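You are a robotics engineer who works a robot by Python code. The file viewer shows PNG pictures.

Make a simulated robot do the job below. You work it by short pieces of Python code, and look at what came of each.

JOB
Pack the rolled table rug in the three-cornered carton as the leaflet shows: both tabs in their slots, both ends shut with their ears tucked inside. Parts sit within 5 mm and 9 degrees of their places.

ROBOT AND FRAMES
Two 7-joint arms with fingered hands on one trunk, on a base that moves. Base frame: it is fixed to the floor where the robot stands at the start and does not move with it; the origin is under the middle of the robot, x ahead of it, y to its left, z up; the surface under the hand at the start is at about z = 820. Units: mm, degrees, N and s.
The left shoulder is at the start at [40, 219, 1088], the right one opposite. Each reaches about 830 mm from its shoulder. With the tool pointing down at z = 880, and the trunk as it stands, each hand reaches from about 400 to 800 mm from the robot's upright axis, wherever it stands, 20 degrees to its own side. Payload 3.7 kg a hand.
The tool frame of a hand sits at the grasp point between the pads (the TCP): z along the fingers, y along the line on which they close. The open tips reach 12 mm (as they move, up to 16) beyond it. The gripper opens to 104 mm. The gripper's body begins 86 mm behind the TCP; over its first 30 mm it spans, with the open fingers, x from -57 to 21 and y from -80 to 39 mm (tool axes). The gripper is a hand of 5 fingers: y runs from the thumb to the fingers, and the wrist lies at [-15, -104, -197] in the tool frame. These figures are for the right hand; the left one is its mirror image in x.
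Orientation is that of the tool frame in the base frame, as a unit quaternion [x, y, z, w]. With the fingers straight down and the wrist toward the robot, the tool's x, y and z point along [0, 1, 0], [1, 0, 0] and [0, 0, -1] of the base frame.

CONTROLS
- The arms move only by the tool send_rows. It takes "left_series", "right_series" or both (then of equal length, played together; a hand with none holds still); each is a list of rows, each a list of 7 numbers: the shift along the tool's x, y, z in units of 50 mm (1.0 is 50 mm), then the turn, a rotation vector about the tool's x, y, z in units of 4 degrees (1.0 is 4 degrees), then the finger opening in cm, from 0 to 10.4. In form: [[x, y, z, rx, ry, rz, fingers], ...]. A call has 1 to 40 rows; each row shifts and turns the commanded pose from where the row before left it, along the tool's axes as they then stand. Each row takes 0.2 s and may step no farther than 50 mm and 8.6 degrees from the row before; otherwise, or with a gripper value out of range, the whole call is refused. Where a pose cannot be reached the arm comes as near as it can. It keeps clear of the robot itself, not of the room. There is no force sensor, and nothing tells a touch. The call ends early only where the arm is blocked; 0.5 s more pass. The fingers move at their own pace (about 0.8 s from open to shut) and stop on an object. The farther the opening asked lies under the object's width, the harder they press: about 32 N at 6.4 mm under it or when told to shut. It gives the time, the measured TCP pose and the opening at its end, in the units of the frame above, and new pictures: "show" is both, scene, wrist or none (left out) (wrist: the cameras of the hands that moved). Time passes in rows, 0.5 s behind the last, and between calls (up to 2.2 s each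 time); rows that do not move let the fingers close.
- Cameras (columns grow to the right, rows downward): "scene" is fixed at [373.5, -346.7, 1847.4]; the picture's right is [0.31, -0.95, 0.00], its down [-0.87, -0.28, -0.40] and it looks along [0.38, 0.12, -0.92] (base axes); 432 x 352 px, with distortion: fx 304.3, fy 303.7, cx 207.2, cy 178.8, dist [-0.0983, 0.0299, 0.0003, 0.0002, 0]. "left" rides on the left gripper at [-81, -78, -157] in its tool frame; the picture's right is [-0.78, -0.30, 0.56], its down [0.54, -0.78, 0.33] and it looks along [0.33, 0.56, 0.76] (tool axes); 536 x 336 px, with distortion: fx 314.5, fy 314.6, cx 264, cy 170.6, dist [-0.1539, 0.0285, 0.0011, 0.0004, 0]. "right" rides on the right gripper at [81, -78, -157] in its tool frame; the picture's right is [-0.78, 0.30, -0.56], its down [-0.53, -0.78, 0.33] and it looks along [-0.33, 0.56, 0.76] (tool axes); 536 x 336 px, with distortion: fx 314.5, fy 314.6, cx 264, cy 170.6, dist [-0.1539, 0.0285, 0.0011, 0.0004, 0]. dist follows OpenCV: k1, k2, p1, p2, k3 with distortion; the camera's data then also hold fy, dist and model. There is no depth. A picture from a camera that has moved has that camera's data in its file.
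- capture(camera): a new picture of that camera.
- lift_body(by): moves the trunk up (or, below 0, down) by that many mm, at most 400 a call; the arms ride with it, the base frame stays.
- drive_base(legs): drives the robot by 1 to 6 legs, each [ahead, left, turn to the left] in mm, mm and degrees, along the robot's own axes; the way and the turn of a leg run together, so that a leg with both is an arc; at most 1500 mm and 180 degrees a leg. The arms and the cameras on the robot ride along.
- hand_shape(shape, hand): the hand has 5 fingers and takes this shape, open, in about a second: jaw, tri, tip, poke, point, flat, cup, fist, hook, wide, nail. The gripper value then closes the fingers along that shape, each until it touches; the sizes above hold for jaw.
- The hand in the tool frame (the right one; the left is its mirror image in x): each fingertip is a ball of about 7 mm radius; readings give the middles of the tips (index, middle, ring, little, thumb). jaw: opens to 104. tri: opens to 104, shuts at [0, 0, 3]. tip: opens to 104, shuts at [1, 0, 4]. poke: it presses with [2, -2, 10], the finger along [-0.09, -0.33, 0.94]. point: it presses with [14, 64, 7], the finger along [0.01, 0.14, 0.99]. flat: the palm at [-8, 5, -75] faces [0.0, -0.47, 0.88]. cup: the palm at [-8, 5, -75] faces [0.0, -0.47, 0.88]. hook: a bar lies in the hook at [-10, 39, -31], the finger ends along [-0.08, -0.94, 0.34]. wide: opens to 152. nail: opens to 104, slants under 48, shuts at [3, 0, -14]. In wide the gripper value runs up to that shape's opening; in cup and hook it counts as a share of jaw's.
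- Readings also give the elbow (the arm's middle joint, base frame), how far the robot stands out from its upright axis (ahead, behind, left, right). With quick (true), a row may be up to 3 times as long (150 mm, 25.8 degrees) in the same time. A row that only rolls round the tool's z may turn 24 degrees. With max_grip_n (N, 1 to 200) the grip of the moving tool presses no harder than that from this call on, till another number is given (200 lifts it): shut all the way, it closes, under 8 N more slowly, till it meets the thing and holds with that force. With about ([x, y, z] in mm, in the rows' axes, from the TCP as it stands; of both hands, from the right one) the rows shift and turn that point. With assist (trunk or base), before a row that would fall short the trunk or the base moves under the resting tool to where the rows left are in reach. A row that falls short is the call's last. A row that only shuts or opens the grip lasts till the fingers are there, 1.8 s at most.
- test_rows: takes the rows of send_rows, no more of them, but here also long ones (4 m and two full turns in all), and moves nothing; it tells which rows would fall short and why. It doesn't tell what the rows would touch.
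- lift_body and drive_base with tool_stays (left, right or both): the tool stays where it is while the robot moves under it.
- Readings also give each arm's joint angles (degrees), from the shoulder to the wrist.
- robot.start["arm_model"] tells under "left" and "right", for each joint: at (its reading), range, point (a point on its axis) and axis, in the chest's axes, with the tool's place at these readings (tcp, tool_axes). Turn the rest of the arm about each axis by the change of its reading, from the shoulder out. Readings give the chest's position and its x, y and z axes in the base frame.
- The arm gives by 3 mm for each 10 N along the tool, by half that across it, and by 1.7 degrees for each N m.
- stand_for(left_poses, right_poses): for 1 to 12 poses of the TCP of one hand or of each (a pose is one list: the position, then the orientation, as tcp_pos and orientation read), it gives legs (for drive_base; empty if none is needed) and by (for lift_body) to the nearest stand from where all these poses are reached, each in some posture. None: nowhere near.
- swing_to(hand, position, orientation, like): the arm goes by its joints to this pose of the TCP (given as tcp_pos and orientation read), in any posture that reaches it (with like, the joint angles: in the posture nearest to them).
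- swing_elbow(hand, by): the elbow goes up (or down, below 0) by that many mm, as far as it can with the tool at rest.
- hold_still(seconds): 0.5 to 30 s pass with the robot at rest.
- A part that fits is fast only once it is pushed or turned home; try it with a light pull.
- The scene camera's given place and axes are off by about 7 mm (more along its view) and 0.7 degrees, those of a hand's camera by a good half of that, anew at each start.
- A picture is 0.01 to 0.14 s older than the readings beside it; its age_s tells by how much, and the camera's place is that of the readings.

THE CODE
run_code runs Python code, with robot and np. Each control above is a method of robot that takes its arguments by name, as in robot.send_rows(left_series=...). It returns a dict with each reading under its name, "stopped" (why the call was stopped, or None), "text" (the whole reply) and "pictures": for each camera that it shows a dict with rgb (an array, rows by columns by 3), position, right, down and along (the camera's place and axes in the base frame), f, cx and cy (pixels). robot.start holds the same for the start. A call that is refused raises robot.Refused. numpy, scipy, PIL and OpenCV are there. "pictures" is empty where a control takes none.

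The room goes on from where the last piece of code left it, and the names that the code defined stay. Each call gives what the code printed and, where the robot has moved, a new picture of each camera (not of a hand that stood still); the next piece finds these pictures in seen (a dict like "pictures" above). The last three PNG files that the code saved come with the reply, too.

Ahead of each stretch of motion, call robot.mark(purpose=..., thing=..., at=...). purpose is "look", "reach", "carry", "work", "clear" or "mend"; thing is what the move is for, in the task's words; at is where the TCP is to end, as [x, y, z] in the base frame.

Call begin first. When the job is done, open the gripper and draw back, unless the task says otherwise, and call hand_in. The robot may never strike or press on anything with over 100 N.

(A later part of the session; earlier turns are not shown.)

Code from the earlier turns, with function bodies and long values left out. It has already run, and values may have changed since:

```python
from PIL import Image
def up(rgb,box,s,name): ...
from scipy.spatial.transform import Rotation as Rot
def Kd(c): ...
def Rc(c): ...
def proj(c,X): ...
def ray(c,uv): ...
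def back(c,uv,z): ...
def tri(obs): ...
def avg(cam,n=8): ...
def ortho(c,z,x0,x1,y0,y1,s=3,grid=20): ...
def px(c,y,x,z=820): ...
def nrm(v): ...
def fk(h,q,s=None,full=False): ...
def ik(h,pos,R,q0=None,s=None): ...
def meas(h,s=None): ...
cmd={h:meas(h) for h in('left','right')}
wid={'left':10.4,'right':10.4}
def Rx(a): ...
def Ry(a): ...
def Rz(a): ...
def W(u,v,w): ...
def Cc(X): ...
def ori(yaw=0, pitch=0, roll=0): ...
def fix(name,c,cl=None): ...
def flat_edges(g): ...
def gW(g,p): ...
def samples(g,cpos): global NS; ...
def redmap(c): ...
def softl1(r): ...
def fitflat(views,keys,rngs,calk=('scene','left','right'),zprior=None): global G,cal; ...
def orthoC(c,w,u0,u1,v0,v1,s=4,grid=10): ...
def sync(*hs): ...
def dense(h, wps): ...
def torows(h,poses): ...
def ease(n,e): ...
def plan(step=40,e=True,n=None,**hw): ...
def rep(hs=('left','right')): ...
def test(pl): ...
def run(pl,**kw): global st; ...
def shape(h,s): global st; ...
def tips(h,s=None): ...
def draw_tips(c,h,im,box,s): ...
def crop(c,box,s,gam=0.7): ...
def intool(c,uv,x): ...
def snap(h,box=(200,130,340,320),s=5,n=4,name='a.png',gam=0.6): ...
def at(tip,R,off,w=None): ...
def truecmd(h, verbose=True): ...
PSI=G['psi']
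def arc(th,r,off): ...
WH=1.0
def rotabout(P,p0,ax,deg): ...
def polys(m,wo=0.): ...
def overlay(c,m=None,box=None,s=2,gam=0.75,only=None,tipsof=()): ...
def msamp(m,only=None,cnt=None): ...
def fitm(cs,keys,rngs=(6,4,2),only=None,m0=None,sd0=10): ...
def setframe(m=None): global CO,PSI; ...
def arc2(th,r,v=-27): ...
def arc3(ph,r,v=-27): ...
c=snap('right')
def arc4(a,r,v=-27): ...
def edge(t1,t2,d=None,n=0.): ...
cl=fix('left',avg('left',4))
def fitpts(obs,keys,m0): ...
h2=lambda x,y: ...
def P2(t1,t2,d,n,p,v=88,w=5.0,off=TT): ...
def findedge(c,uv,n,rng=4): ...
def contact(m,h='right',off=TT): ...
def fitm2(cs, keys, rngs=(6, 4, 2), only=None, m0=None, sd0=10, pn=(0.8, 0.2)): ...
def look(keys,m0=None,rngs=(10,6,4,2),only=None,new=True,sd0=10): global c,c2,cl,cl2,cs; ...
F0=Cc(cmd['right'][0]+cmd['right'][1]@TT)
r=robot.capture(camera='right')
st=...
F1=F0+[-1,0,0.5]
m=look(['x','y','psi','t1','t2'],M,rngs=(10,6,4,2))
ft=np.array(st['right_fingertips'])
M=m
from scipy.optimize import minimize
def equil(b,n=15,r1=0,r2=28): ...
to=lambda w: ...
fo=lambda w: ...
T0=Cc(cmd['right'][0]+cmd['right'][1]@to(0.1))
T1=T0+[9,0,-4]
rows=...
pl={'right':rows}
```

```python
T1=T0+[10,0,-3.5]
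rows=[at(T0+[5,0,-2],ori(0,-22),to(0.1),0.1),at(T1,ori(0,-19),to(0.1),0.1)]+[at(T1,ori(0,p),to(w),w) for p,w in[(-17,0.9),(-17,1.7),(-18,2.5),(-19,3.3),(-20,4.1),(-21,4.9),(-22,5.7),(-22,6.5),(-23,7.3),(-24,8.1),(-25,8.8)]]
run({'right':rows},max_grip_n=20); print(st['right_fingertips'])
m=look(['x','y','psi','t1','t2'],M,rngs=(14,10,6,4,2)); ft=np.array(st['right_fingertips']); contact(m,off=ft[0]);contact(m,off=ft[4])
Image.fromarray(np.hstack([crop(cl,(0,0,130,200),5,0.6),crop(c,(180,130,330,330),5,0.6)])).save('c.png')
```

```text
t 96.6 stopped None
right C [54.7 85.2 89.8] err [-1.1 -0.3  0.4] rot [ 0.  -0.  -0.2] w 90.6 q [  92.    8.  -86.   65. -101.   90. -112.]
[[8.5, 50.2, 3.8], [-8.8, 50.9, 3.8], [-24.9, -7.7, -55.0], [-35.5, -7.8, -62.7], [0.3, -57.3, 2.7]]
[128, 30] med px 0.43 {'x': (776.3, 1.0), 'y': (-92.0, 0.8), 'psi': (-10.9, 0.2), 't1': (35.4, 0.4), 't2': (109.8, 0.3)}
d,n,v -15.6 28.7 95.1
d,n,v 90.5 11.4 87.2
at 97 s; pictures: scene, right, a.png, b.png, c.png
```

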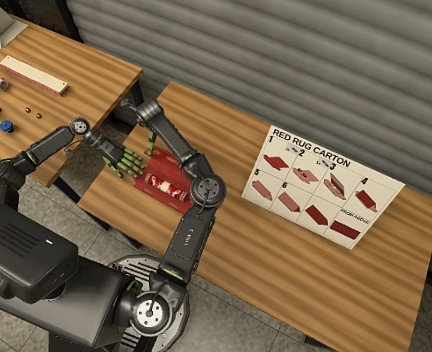

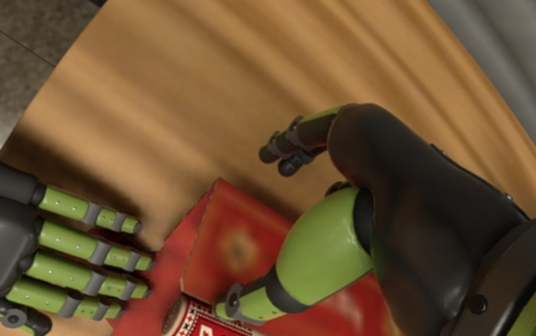

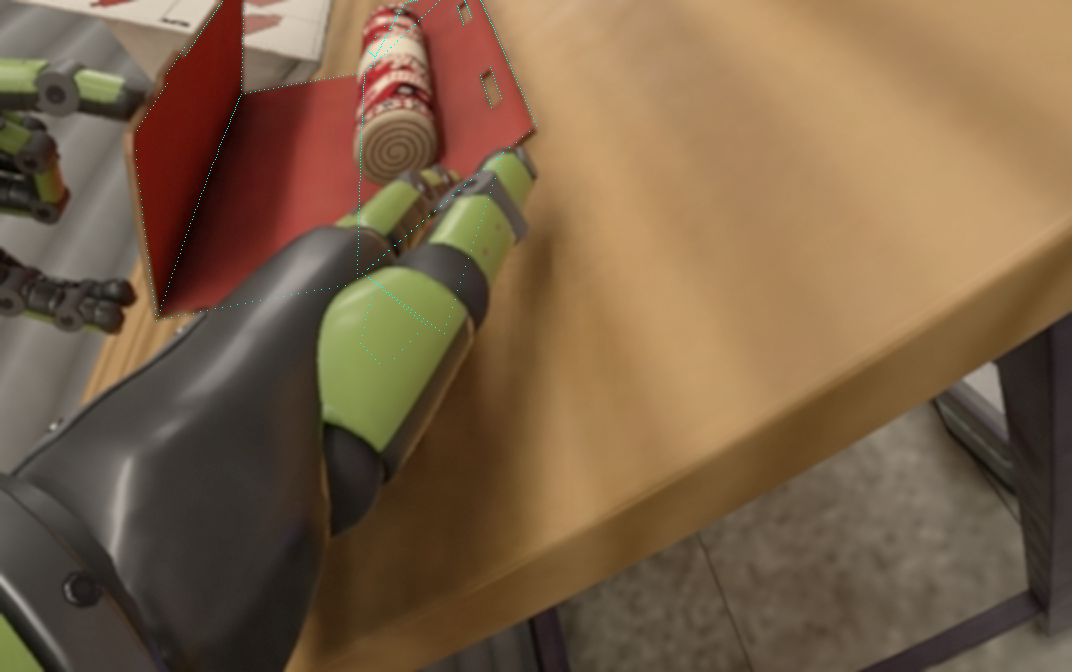

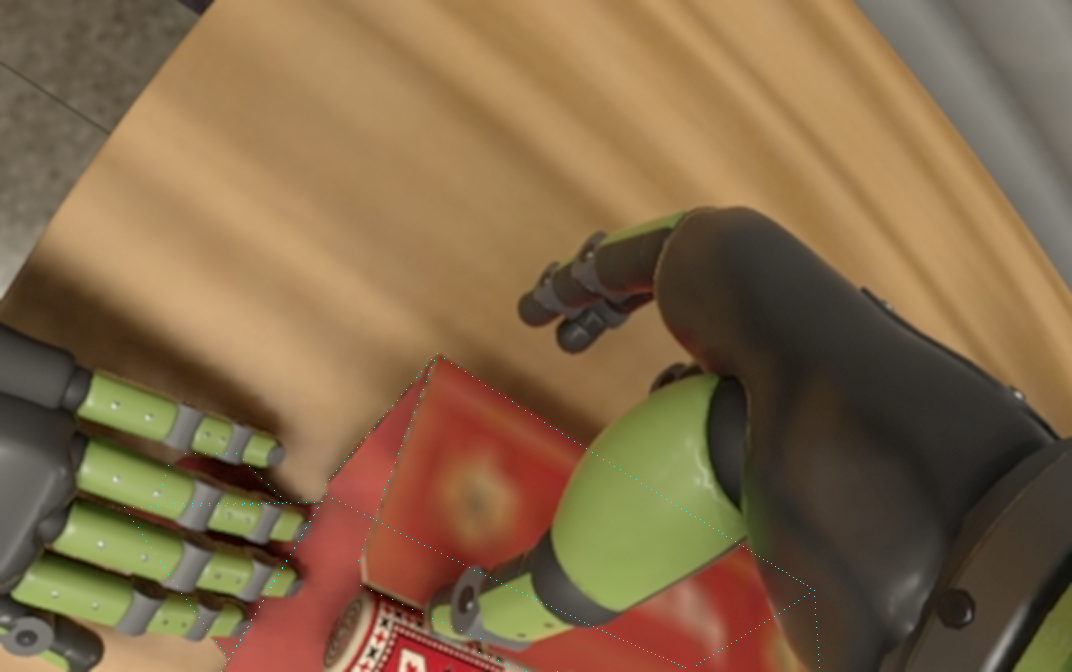

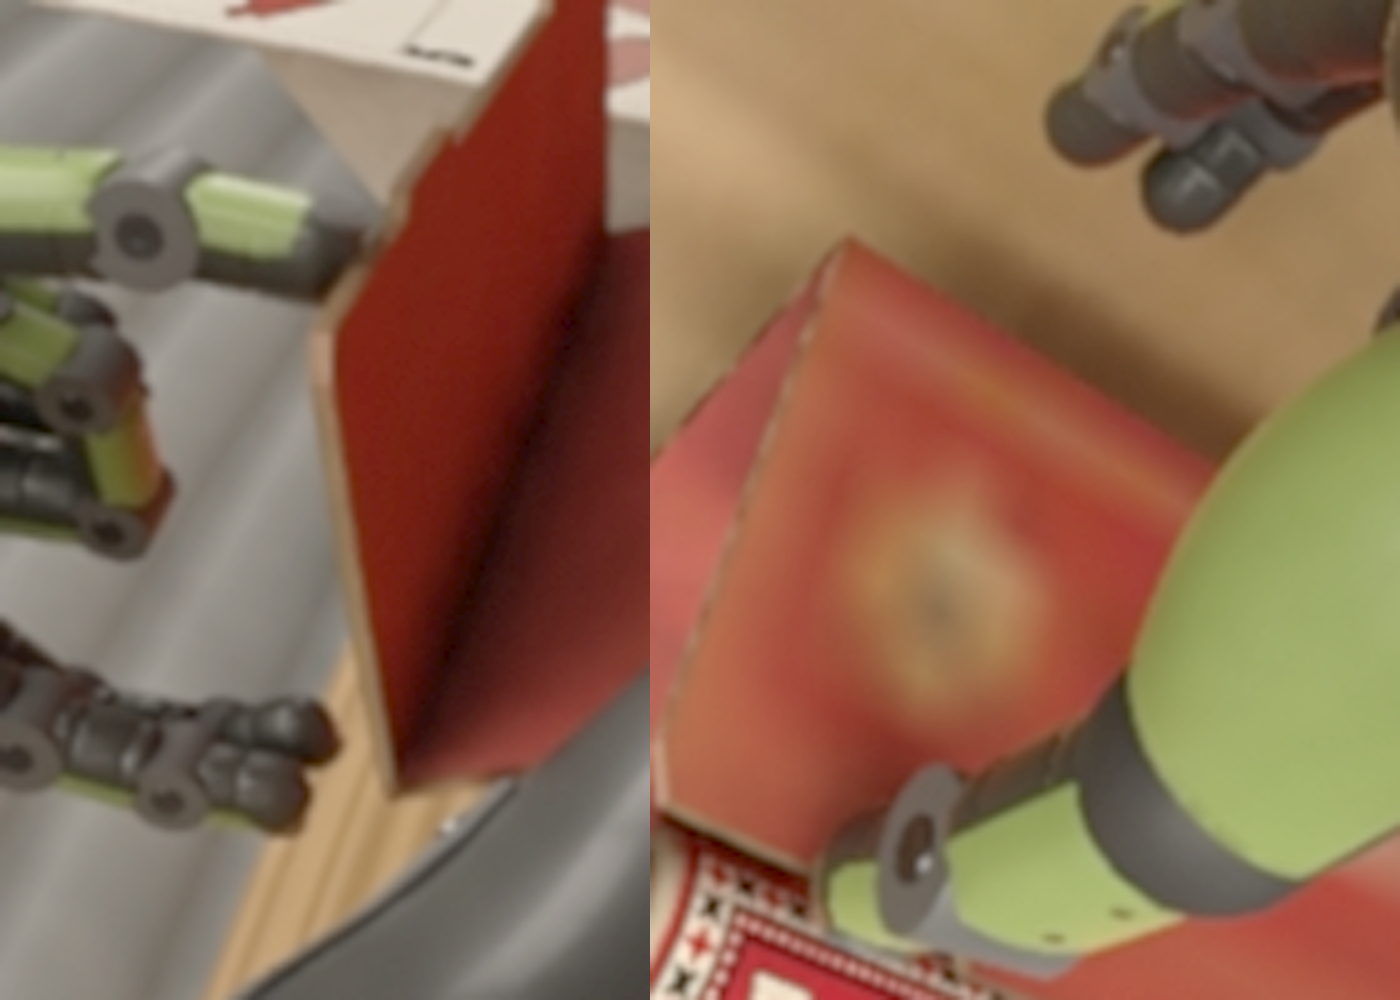

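```python
M=m; setframe(); p,R=meas('right')
for nm,cc in(('l',cl2),('r',c2)): print(nm,(cc['position']-(cl if nm=='l' else c)['position']).round(1))
Po=polys(M,-1.5)
print('edge',((Po['lid'][[10,11]]-p)@R).round(1),'ridge',((Po['lid'][[13]]-p)@R).round(1))
PV=np.array([0.3,-52.5,13.0])
Q=Cc(cmd['right'][0]+cmd['right'][1]@PV); print(Q,edge(M['t1'],M['t2'],84,1.5))
rows=[at(Q,ori(0,p_,r_),PV,8.8) for p_,r_ in[(-29,2),(-34,4),(-39,6.5),(-44,9),(-48,11),(-51,12)]]
for a in rows[-1:]:
    print([Cc(a[0]+a[1]@np.array(f)).round(1) for f in st['right_fingertips']],edge(M['t1'],0,0))
test({'right':rows})
```

```text
l [0.4 0.5 0.6]
r [-0.4 -0.5 -0.7]
edge [[-16.9 -52.3  13.6]
 [ 23.5 -52.4  13.7]] ridge [[26.8 30.1 28. ]]
[ 3.01647563 87.31329511 99.76918569] [ 1.587346   99.64696941]
[array([ 74.8, 110.7,  29.1]), array([75.2, 93.9, 24.9]), array([ 84.1,  61. , 102.3]), array([ 90. ,  49.6, 104.9]), array([  8. ,  85.2, 109.8])] [69.71961626 50.49166707]
every row is in reach
right fingertips at the last pose, as now bent (base frame): [[871.0, 4.0, 848.0], [868.0, -14.0, 844.0], [871.0, -48.0, 921.0], [873.0, -60.0, 924.0], [804.0, -9.0, 924.0]]
at 97 s; pictures: scene
```

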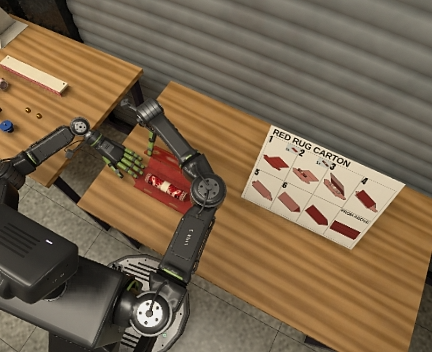

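```python
Q=Cc(cmd['right'][0]+cmd['right'][1]@PV)
def ol(p,l,yaw=0): return ori(yaw,p)@Ry(l)
rows=[at(Q+[0,0,-0.3*i/5],ol(p_,r_),PV,8.8) for i,(p_,r_) in enumerate([(-29,2),(-34,4),(-39,6.5),(-44,9),(-48,11),(-51,12)])]
print([Cc(rows[-1][0]+rows[-1][1]@np.array(f)).round(1) for f in st['right_fingertips']])
r=robot.test_rows(right_series=torows('right',rows)); print(r['text'])
if 'every row' in r['text']:
    run({'right':rows}); print(st['right_fingertips'])
    m=look(['x','y','psi','t1','t2'],M,rngs=(14,10,6,4,2)); ft=np.array(st['right_fingertips']); contact(m,off=ft[0]);contact(m,off=ft[4])
    Image.fromarray(np.hstack([crop(cl,(0,0,130,200),5,0.6),crop(c,(180,130,330,330),5,0.6)])).save('c.png')
```

```text
[array([76. , 93.4, 26.4]), array([73.6, 76.5, 23.6]), array([ 78.8,  48.5, 103.2]), array([ 82.9,  36.6, 106.6]), array([  7.8,  85.2, 109.5])]
every row is in reach
right fingertips at the last pose, as now bent (base frame): [[869.0, -14.0, 845.0], [863.0, -31.0, 842.0], [863.0, -59.0, 922.0], [864.0, -72.0, 925.0], [804.0, -10.0, 923.0]]
t 99.0 stopped None
right C [44.6 85.2 67. ] err [-1.3  0.9  0.4] rot [-0.1  0.1 -0.2] w 89.5 q [  85.    4.  -78.   42.  -85.   96. -123.]
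[[8.5, 50.2, 3.8], [-8.8, 50.9, 3.8], [-24.9, -7.7, -55.0], [-35.5, -7.8, -62.7], [0.2, -53.2, 2.7]]
[120, 42] med px 0.34 {'x': (776.7, 0.9), 'y': (-90.4, 0.8), 'psi': (-11.1, 0.2), 't1': (37.0, 0.3), 't2': (110.0, 0.3)}
d,n,v -18.9 -18.3 92.7
d,n,v 79.6 13.1 84.5
at 99 s; pictures: scene, right, a.png, b.png, c.png
```

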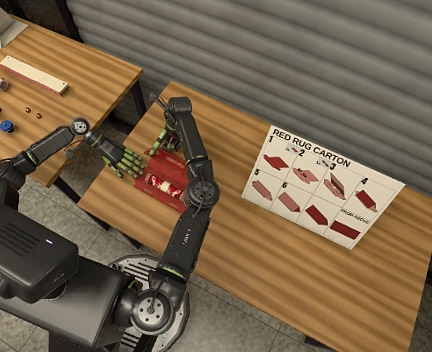

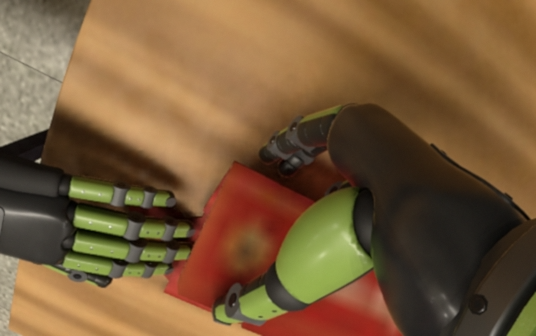

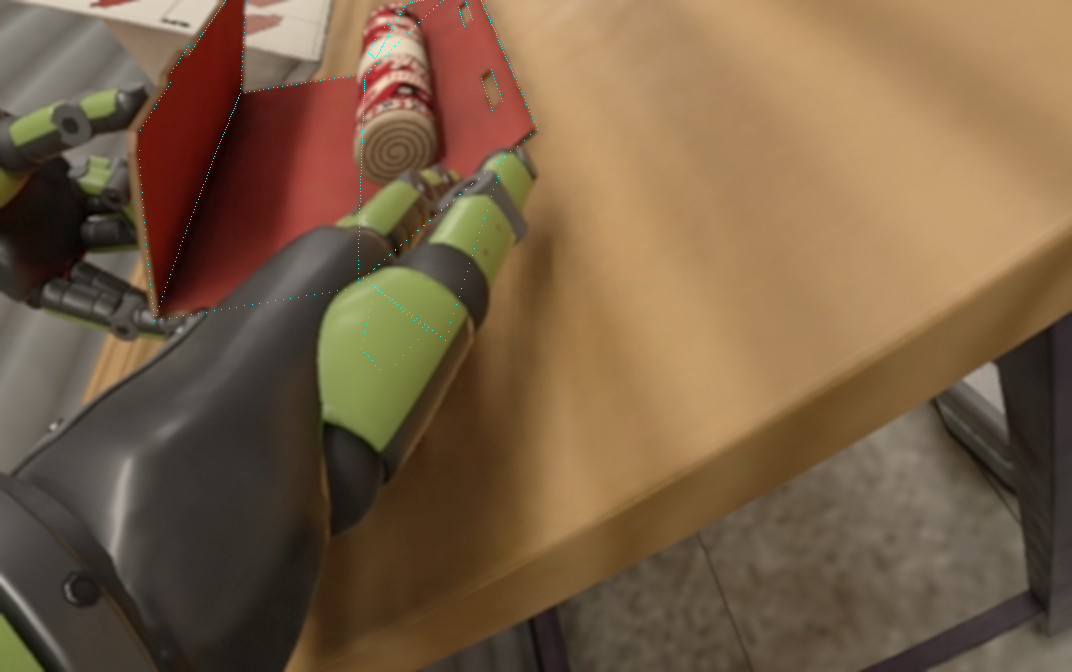

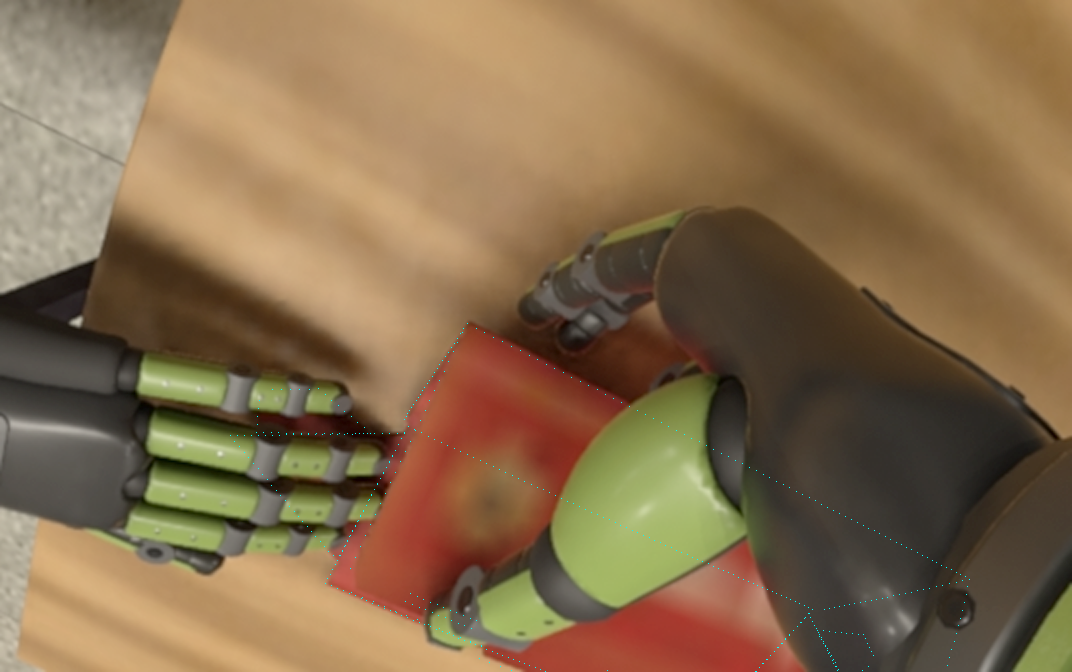

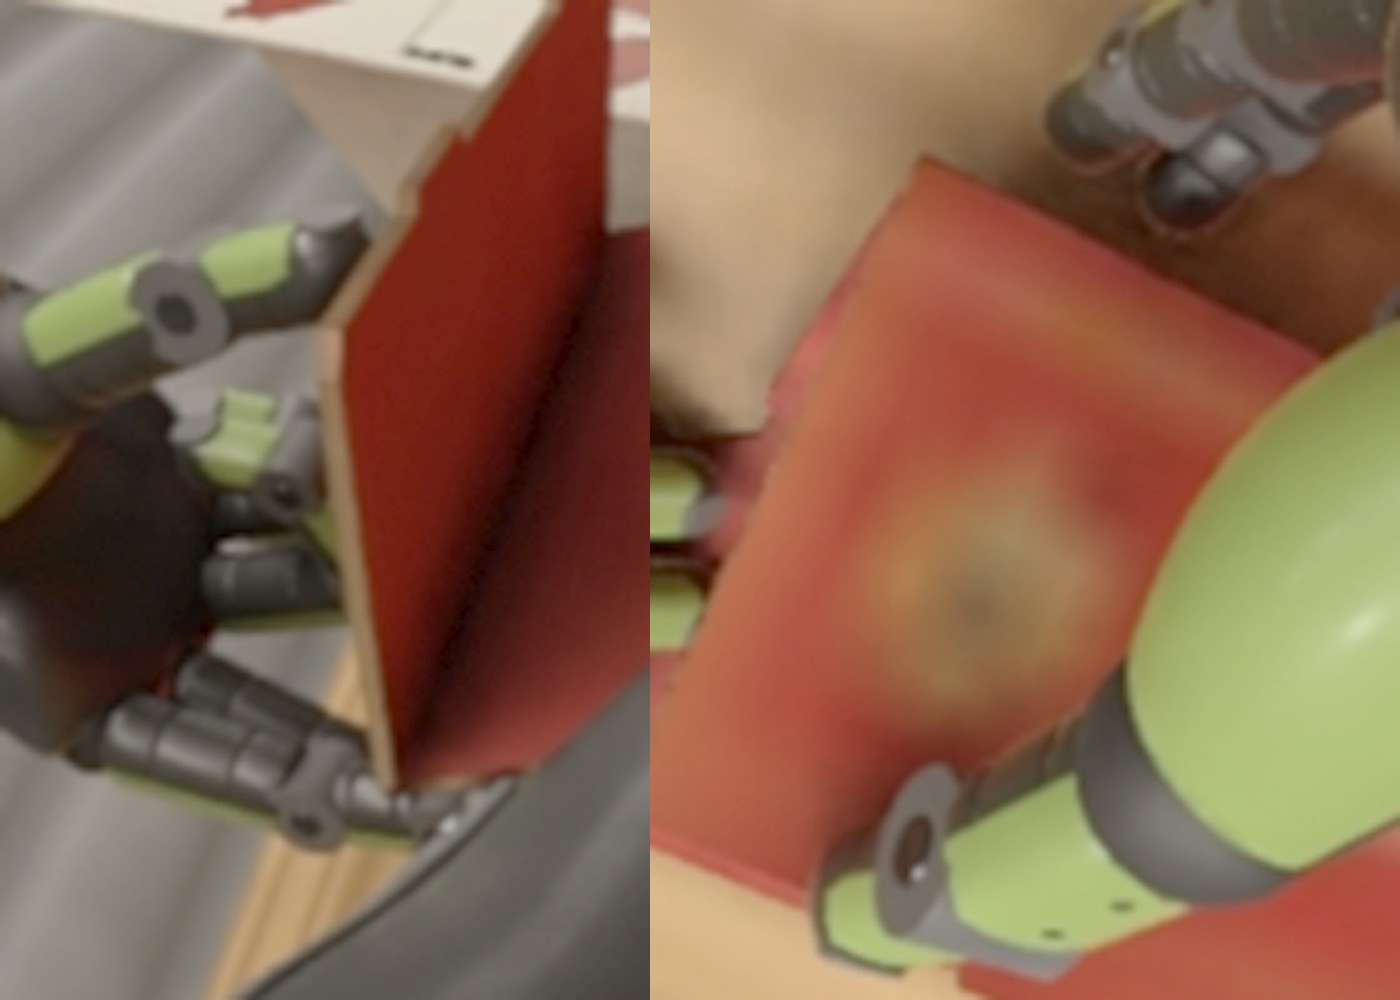

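```python
M=m; setframe()
WS=np.linspace(0.1,10.4,104); SEP=np.array([fo(w)[1]-to(w)[1] for w in WS])
def strad(t1,t2,s,d,lean=0,v=85,nw=10.5,nl=14,w=None,yaw=0):
    a=np.radians(t1); Fp=np.array([s*np.cos(a)+nw*np.sin(a),WH+s*np.sin(a)-nw*np.cos(a)]); Tp=edge(t1,t2,d,nl); D=Fp-Tp
    w=float(np.interp(np.linalg.norm(D)/np.cos(np.radians(yaw)),SEP,WS)) if w is None else w; dt=fo(w)-to(w)
    p=np.degrees(np.arctan2(D[1],D[0])+np.arctan2(dt[2],dt[1])); mid=(Fp+Tp)/2
    return at((mid[0],v,mid[1]),ol(p,lean,yaw),(fo(w)+to(w))/2,round(w,2))
Tn=Cc(cmd['right'][0]+cmd['right'][1]@to(8.8)); print(Tn,edge(37,110,80,13))
rows=[at(Tn,ol(p,12),to(w),w) for p,w in[(-51,8.4),(-51,8.0),(-51,7.6)]]
rows+=[strad(*a) for a in[(41,109,73,76,12),(45,108,72,72,11),(50,106,72,67,10),(55,104,72,62,9)]]
for a in rows: print(Cc(a[0]).round(1),a[2],np.degrees(np.arcsin(a[1][2,1])).round(1),Cc(a[0]+a[1]@to(a[2])).round(1),Cc(a[0]+a[1]@fo(a[2])).round(1))
test({'right':rows})
full=rows+[strad(t,t2,72,d,l) for t,t2,d,l in[(62,104,62,7),(70,104,62,5),(78,104,62,3),(86,104,62,0),(94,104,62,0),(102,104,62,0),(110,104,62,0),(116,106,60,0),(118,112,56,0),(120,120,54,0)]]
test({'right':full}); print([a[2] for a in full],np.degrees(np.arcsin(full[-1][1][2,1])))
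```

```text
[ 10.80487944  83.49618392 105.42324537] [  8.26999813 106.92902466]
[44.3 82.6 68.2] 8.4 -51.0 [ 10.8  83.5 105.4] [72.4 83.7 27.8]
[43.1 82.6 69.8] 8.0 -51.0 [ 10.8  83.5 105.4] [69.9 83.7 30.9]
[41.9 82.6 71.4] 7.6 -51.0 [ 10.8  83.5 105.4] [67.5 83.7 34.1]
[36.6 84.  75.9] 7.18 -49.1 [  5.7  84.9 107.2] [62.  85.1 41. ]
[33.2 84.1 77.5] 6.83 -47.6 [  2.7  84.9 106.6] [58.3 85.1 44.5]
[29.6 84.1 80. ] 6.41 -45.7 [ -0.6  84.9 106.5] [54.3 85.1 49.4]
[25.7 84.2 82.3] 5.99 -43.8 [ -3.8  85.  106.3] [49.9 85.  53.9]
every row is in reach
right fingertips at the last pose, as now bent (base frame): [[854.0, -10.0, 864.0], [849.0, -27.0, 862.0], [841.0, -51.0, 942.0], [841.0, -63.0, 947.0], [779.0, -4.0, 936.0]]
every row is in reach
right fingertips at the last pose, as now bent (base frame): [[785.0, 4.0, 897.0], [781.0, -13.0, 897.0], [699.0, -13.0, 917.0], [693.0, -23.0, 923.0], [695.0, 13.0, 844.0]]
[8.4, 8.0, 7.6, 7.18, 6.83, 6.41, 5.99, 5.99, 5.99, 5.99, 5.99, 5.99, 5.99, 5.99, 5.76, 5.27, 4.93] 31.61986032938232
at 99 s; pictures: scene
```

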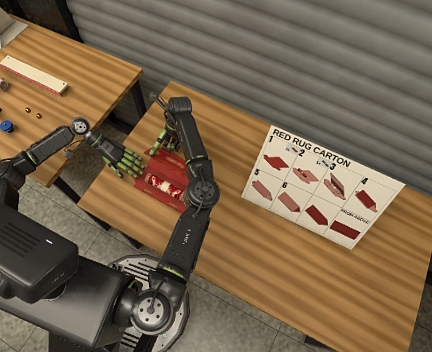

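```python
run({'right':rows},max_grip_n=25); print(st['right_fingertips'])
def wallc(m,off):
    p,R=meas('right'); b=(p+R@off-[m['x'],m['y'],m['z']])@Rz(m['psi']); a=np.radians(m['t1']); r=b[[0,2]]-[0,WH]
    print('s,nw',round(r@[np.cos(a),np.sin(a)],1),round(r@[np.sin(a),-np.cos(a)],1))
m=look(['x','y','psi','t1','t2'],dict(M,t1=54,t2=104),rngs=(14,10,6,4,2)); ft=np.array(st['right_fingertips']); wallc(m,ft[0]);wallc(m,ft[1]);contact(m,off=ft[4])
Image.fromarray(np.hstack([crop(cl,(0,0,130,200),5,0.6),crop(c,(180,130,330,330),5,0.6)])).save('c.png')
```

```text
t 101.0 stopped None
right C [27.2 84.4 82.5] err [1.5 0.2 0.2] rot [-0.  -0.3 -0.3] w 69.6 q [  87.   10.  -80.   59.  -89.   94. -114.]
[[8.1, 42.5, 5.3], [-9.8, 43.2, 3.7], [-25.5, -4.2, -66.0], [-36.9, -5.3, -70.9], [-0.3, -37.7, 4.5]]
[115, 61] med px 0.53 {'x': (776.3, 1.0), 'y': (-85.0, 0.8), 'psi': (-10.7, 0.2), 't1': (49.7, 0.3), 't2': (110.3, 0.3)}
s,nw 74.7 11.8
s,nw 73.3 12.3
d,n,v 66.5 17.3 79.8
at 101 s; pictures: scene, right, a.png, b.png, c.png
```

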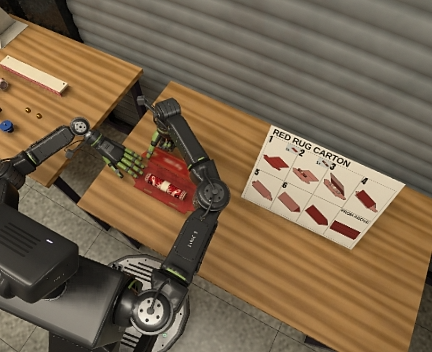

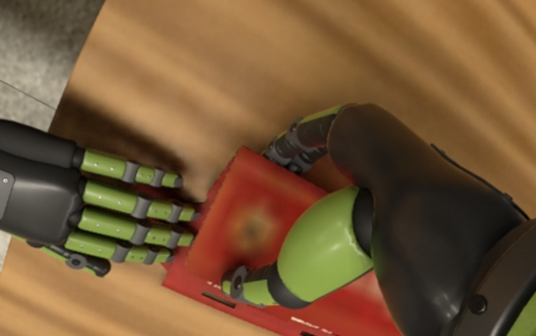

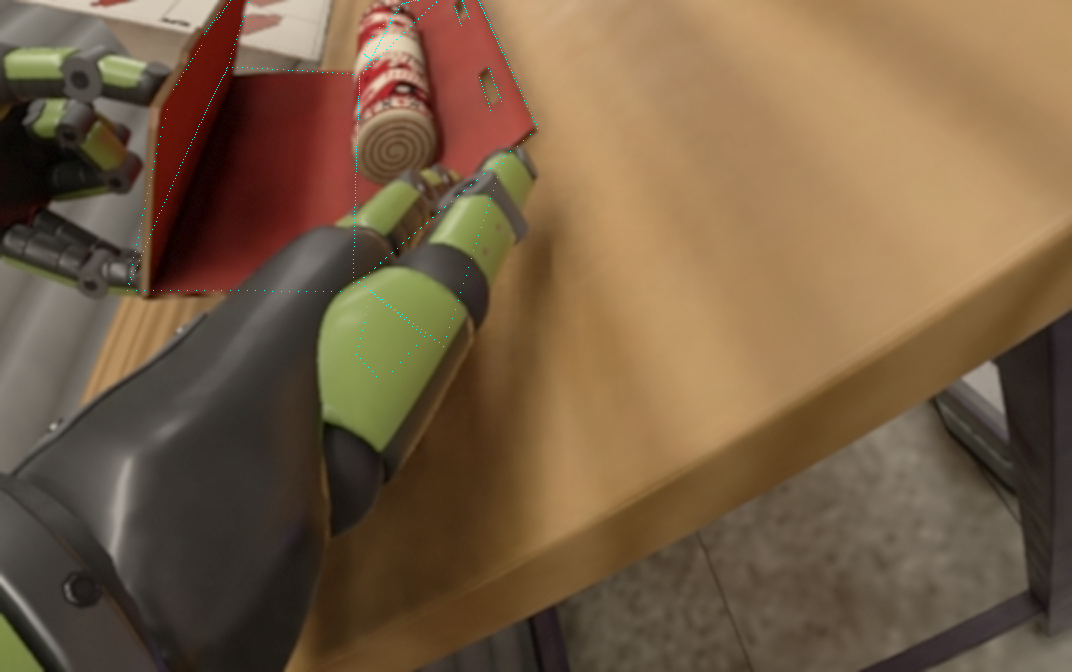

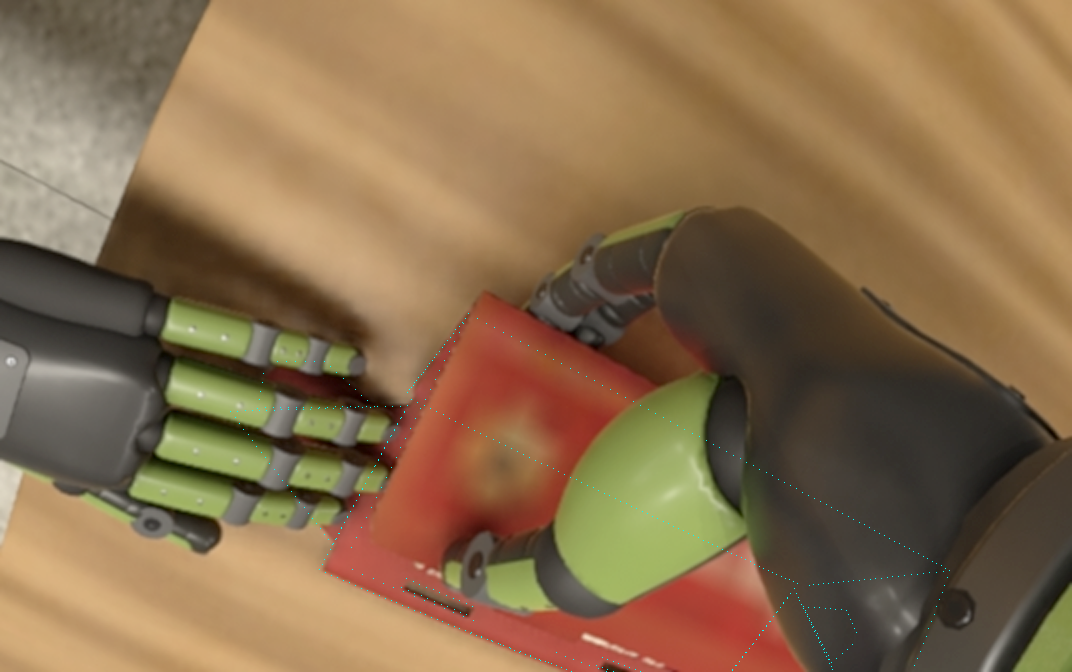

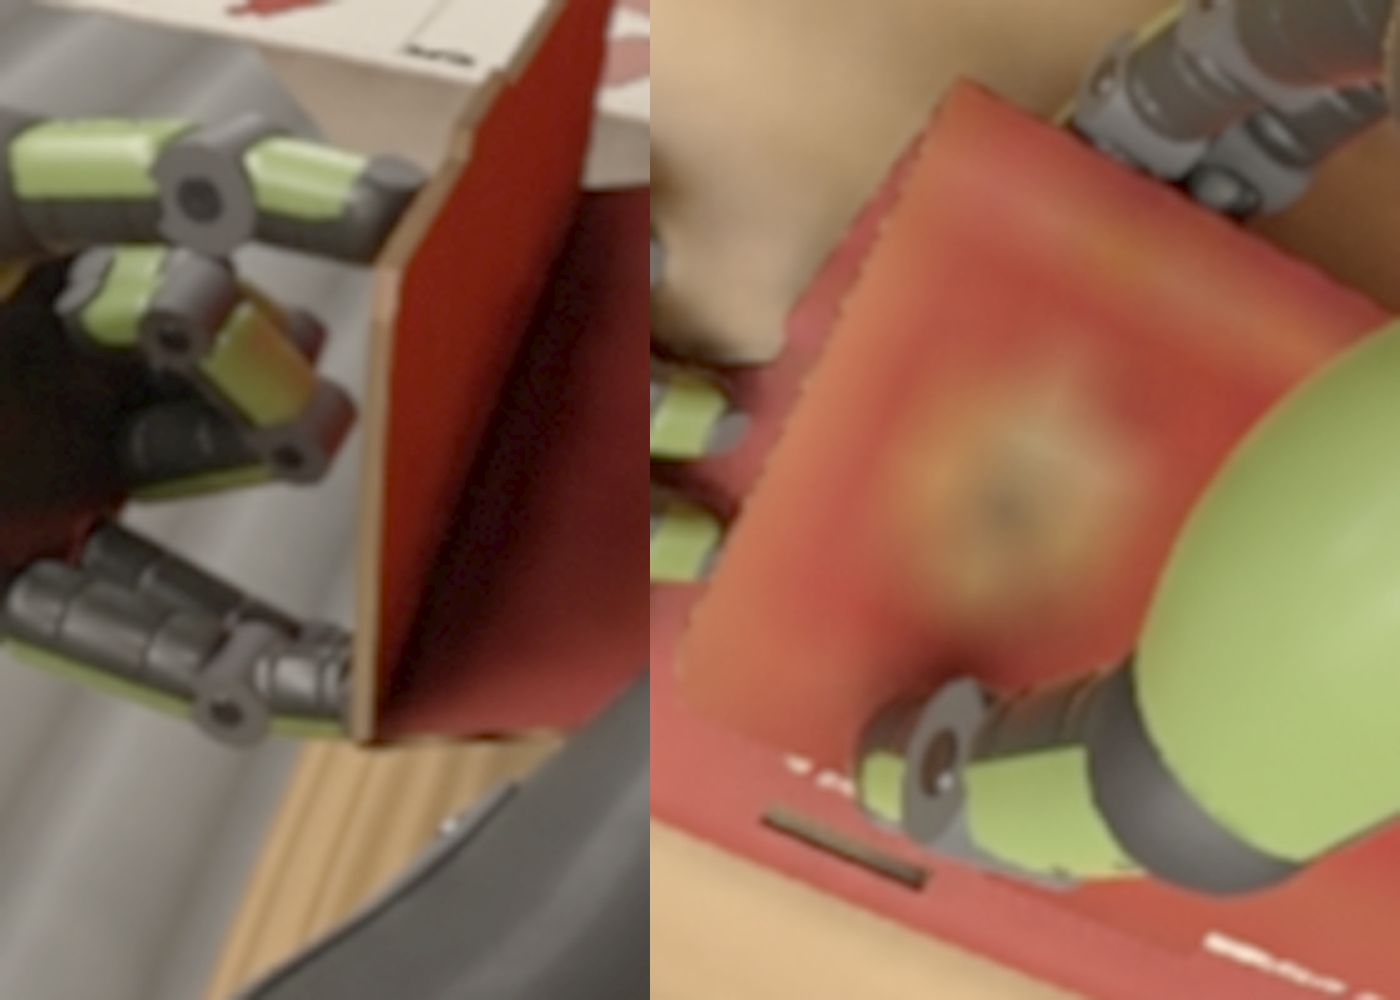

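```python
cprev=c
st=robot.hold_still(seconds=0.5); print(st['right_width'],st['right_fingertips']); rep()
m=look(['t1','t2'],dict(M,t1=47,t2=112),rngs=(8,6,4,2)); m=look(['x','y','psi','t1','t2'],m,rngs=(3,2),new=False); ft=np.array(st['right_fingertips']); wallc(m,ft[0]);wallc(m,ft[1]);contact(m,off=ft[4])
Image.fromarray(np.hstack([crop(cl,(0,0,130,200),5,0.6),crop(c,(180,130,330,330),5,0.6)])).save('c.png')
```

```text
69.6 [[8.1, 42.5, 5.3], [-9.8, 43.2, 3.7], [-25.5, -4.2, -66.0], [-36.9, -5.3, -70.9], [-0.3, -37.7, 4.5]]
left C [-47.  208.7 -31.9] err [ 2.5 -3.9  8.2] rot [-3.2 -1.  -0.1] w 96.3 q [ 55.  42. -58.  82. 110. -75. -74.]
right C [27.2 84.4 82.5] err [1.5 0.2 0.2] rot [-0.  -0.2 -0.4] w 69.6 q [  87.   10.  -80.   59.  -89.   94. -114.]
[117, 69] med px 0.38 {'t1': (43.3, 0.2), 't2': (112.4, 0.2)}
[103, 68] med px 0.37 {'x': (777.9, 1.0), 'y': (-90.4, 0.7), 'psi': (-10.9, 0.2), 't1': (43.5, 0.3), 't2': (111.0, 0.3)}
s,nw 73.4 1.7
s,nw 72.1 2.3
d,n,v 79.2 12.6 84.8
at 101 s; pictures: scene, a.png, b.png, c.png
```

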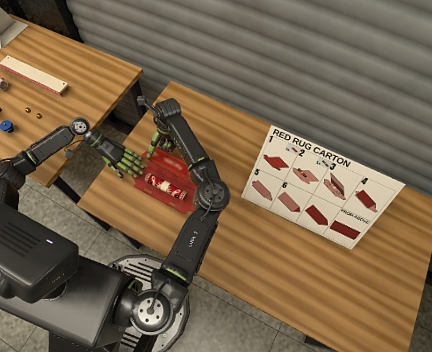

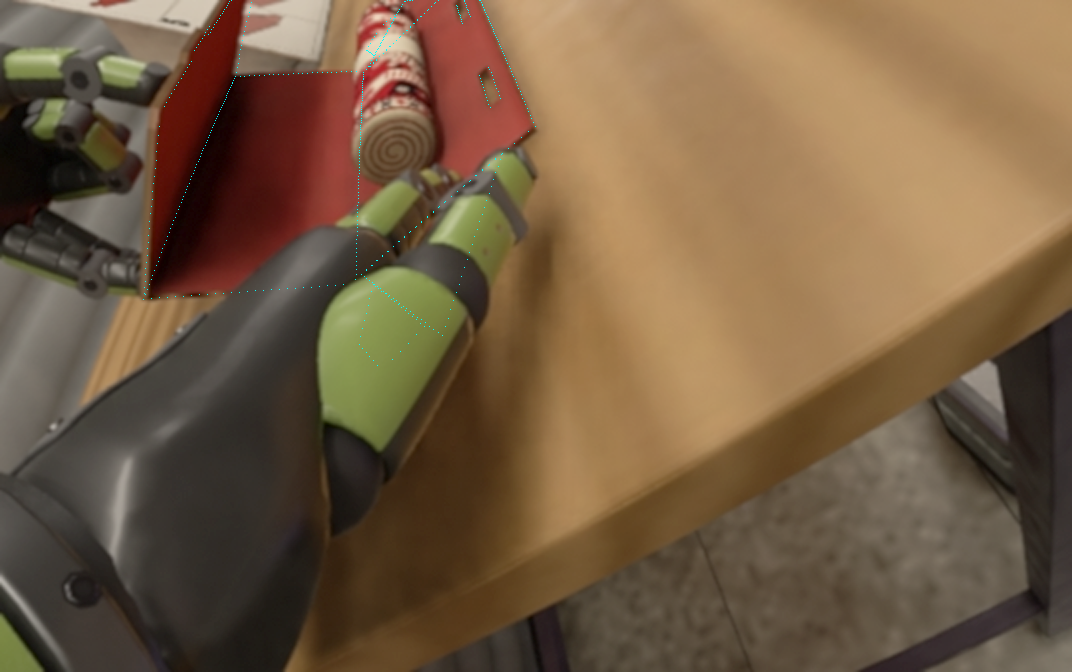

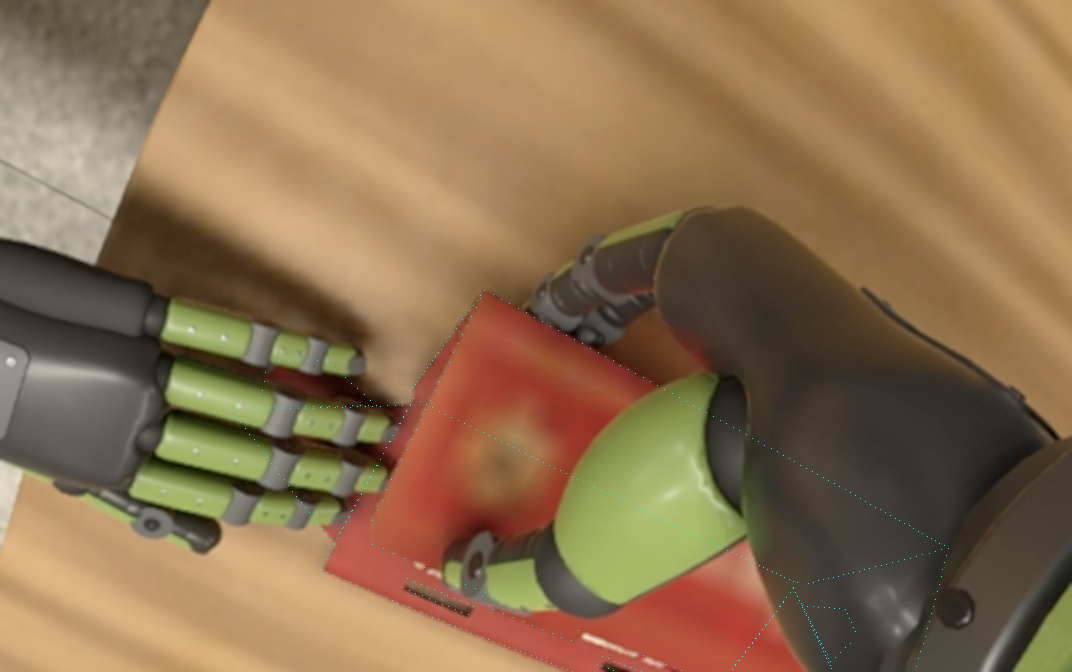

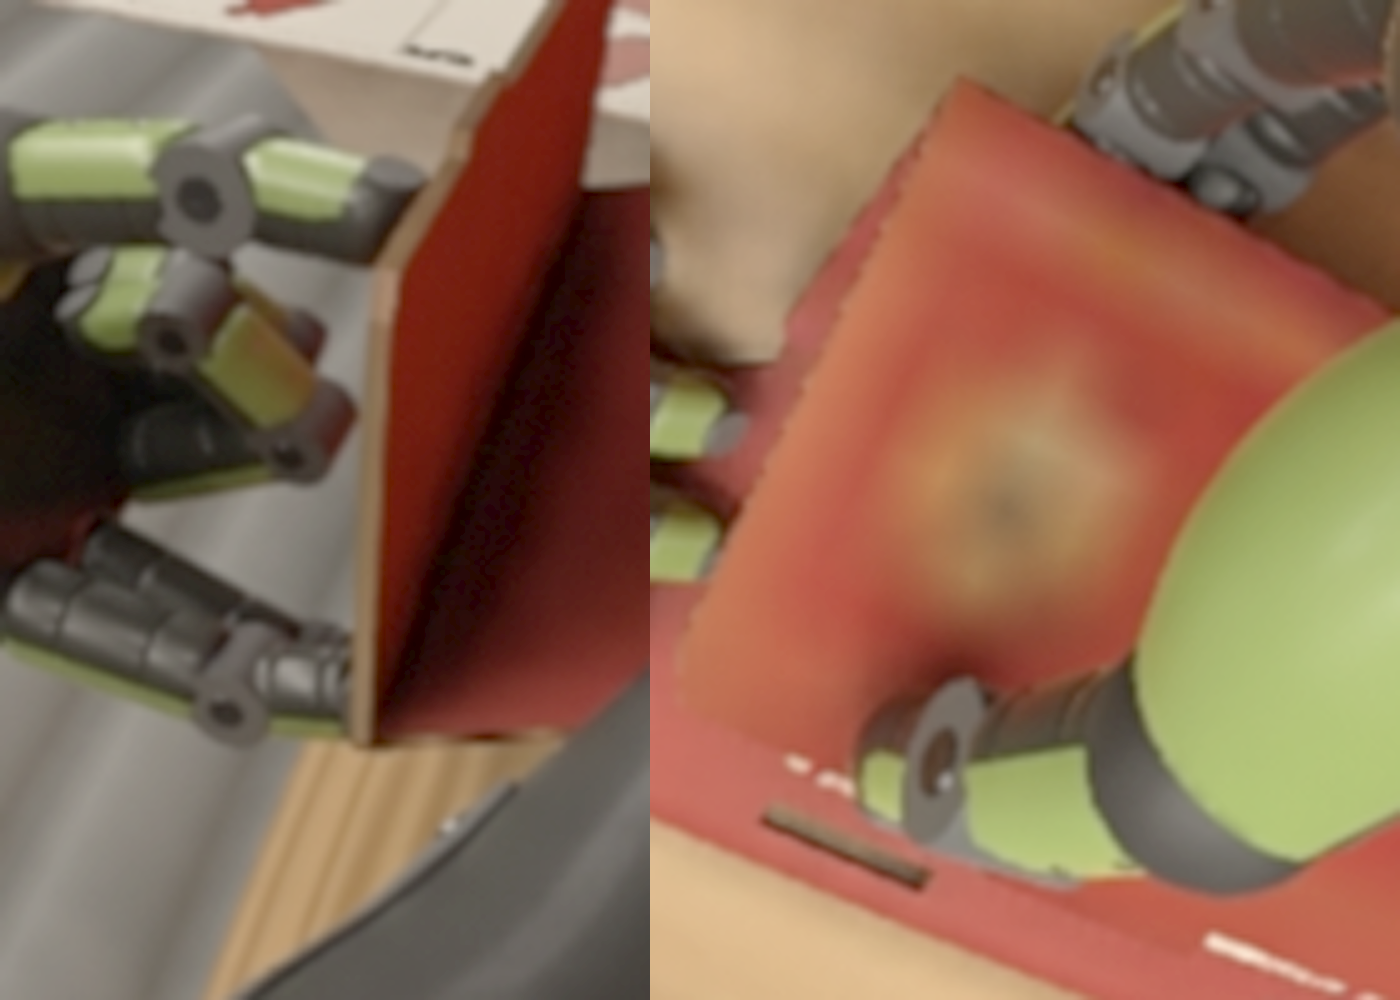

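```python
M=dict(m,x=777.0,y=-90.5,psi=-11.0); setframe()
def swing(p,R,deg,u0=0,w0=1.5):
    Rr=Rot.from_rotvec(Rz(PSI)@np.array([0,-1,0])*np.radians(deg)).as_matrix(); h=W(u0,0,w0); return h+Rr@(p-h),Rr@R
p0,R0_=cmd['right']; piv=np.array([0.3,0,8.])
rows=[]
for a,l in[(3,0),(8,-1),(14,-3),(21,-5),(28,-7),(35,-9),(41,-10),(45,-11)]:
    R1_=R0_@Ry(l); p1=p0+R0_@piv-R1_@piv; rows.append((*swing(p1,R1_,a),wid['right']))
test({'right':rows}); run({'right':rows},max_grip_n=12); print(st['right_fingertips']); rep(['left'])
m=look(['t1','t2'],dict(M,t1=88,t2=111),rngs=(10,6,4,2)); m=look(['x','y','psi','t1','t2'],m,rngs=(3,2),new=False); ft=np.array(st['right_fingertips']); wallc(m,ft[0]);wallc(m,ft[1]);contact(m,off=ft[4])
Image.fromarray(np.hstack([crop(cl,(60,0,240,200),4,0.6),crop(c,(180,130,330,330),4,0.6)])).save('c.png')
```

```text
every row is in reach
right fingertips at the last pose, as now bent (base frame): [[799.0, 1.0, 892.0], [796.0, -15.0, 893.0], [745.0, -19.0, 963.0], [742.0, -31.0, 968.0], [718.0, 9.0, 891.0]]
t 103.6 stopped None
right C [-38.5  86.6  77.7] err [0.5 0.9 0.8] rot [ 0.  -0.1 -0.5] w 71.1 q [  96.   11.  -95.  107. -122.   97.  -74.]
[[8.1, 42.5, 5.3], [-9.8, 43.2, 3.7], [-25.5, -4.2, -66.0], [-36.9, -5.3, -70.9], [-0.3, -39.8, 3.6]]
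left C [-48.5 210.1 -31. ] err [ 0.9 -2.6  9.1] rot [-3.2 -1.  -0.1] w 96.3 q [ 55.  42. -58.  82. 110. -75. -74.]
[103, 65] med px 0.3 {'t1': (90.4, 0.3), 't2': (105.6, 0.3)}
[105, 64] med px 0.29 {'x': (777.4, 1.0), 'y': (-90.0, 0.7), 'psi': (-10.7, 0.2), 't1': (90.3, 0.3), 't2': (105.6, 0.3)}
s,nw 72.0 4.6
s,nw 74.3 5.0
d,n,v 78.4 8.5 86.4
at 104 s; pictures: scene, right, a.png, b.png, c.png
```

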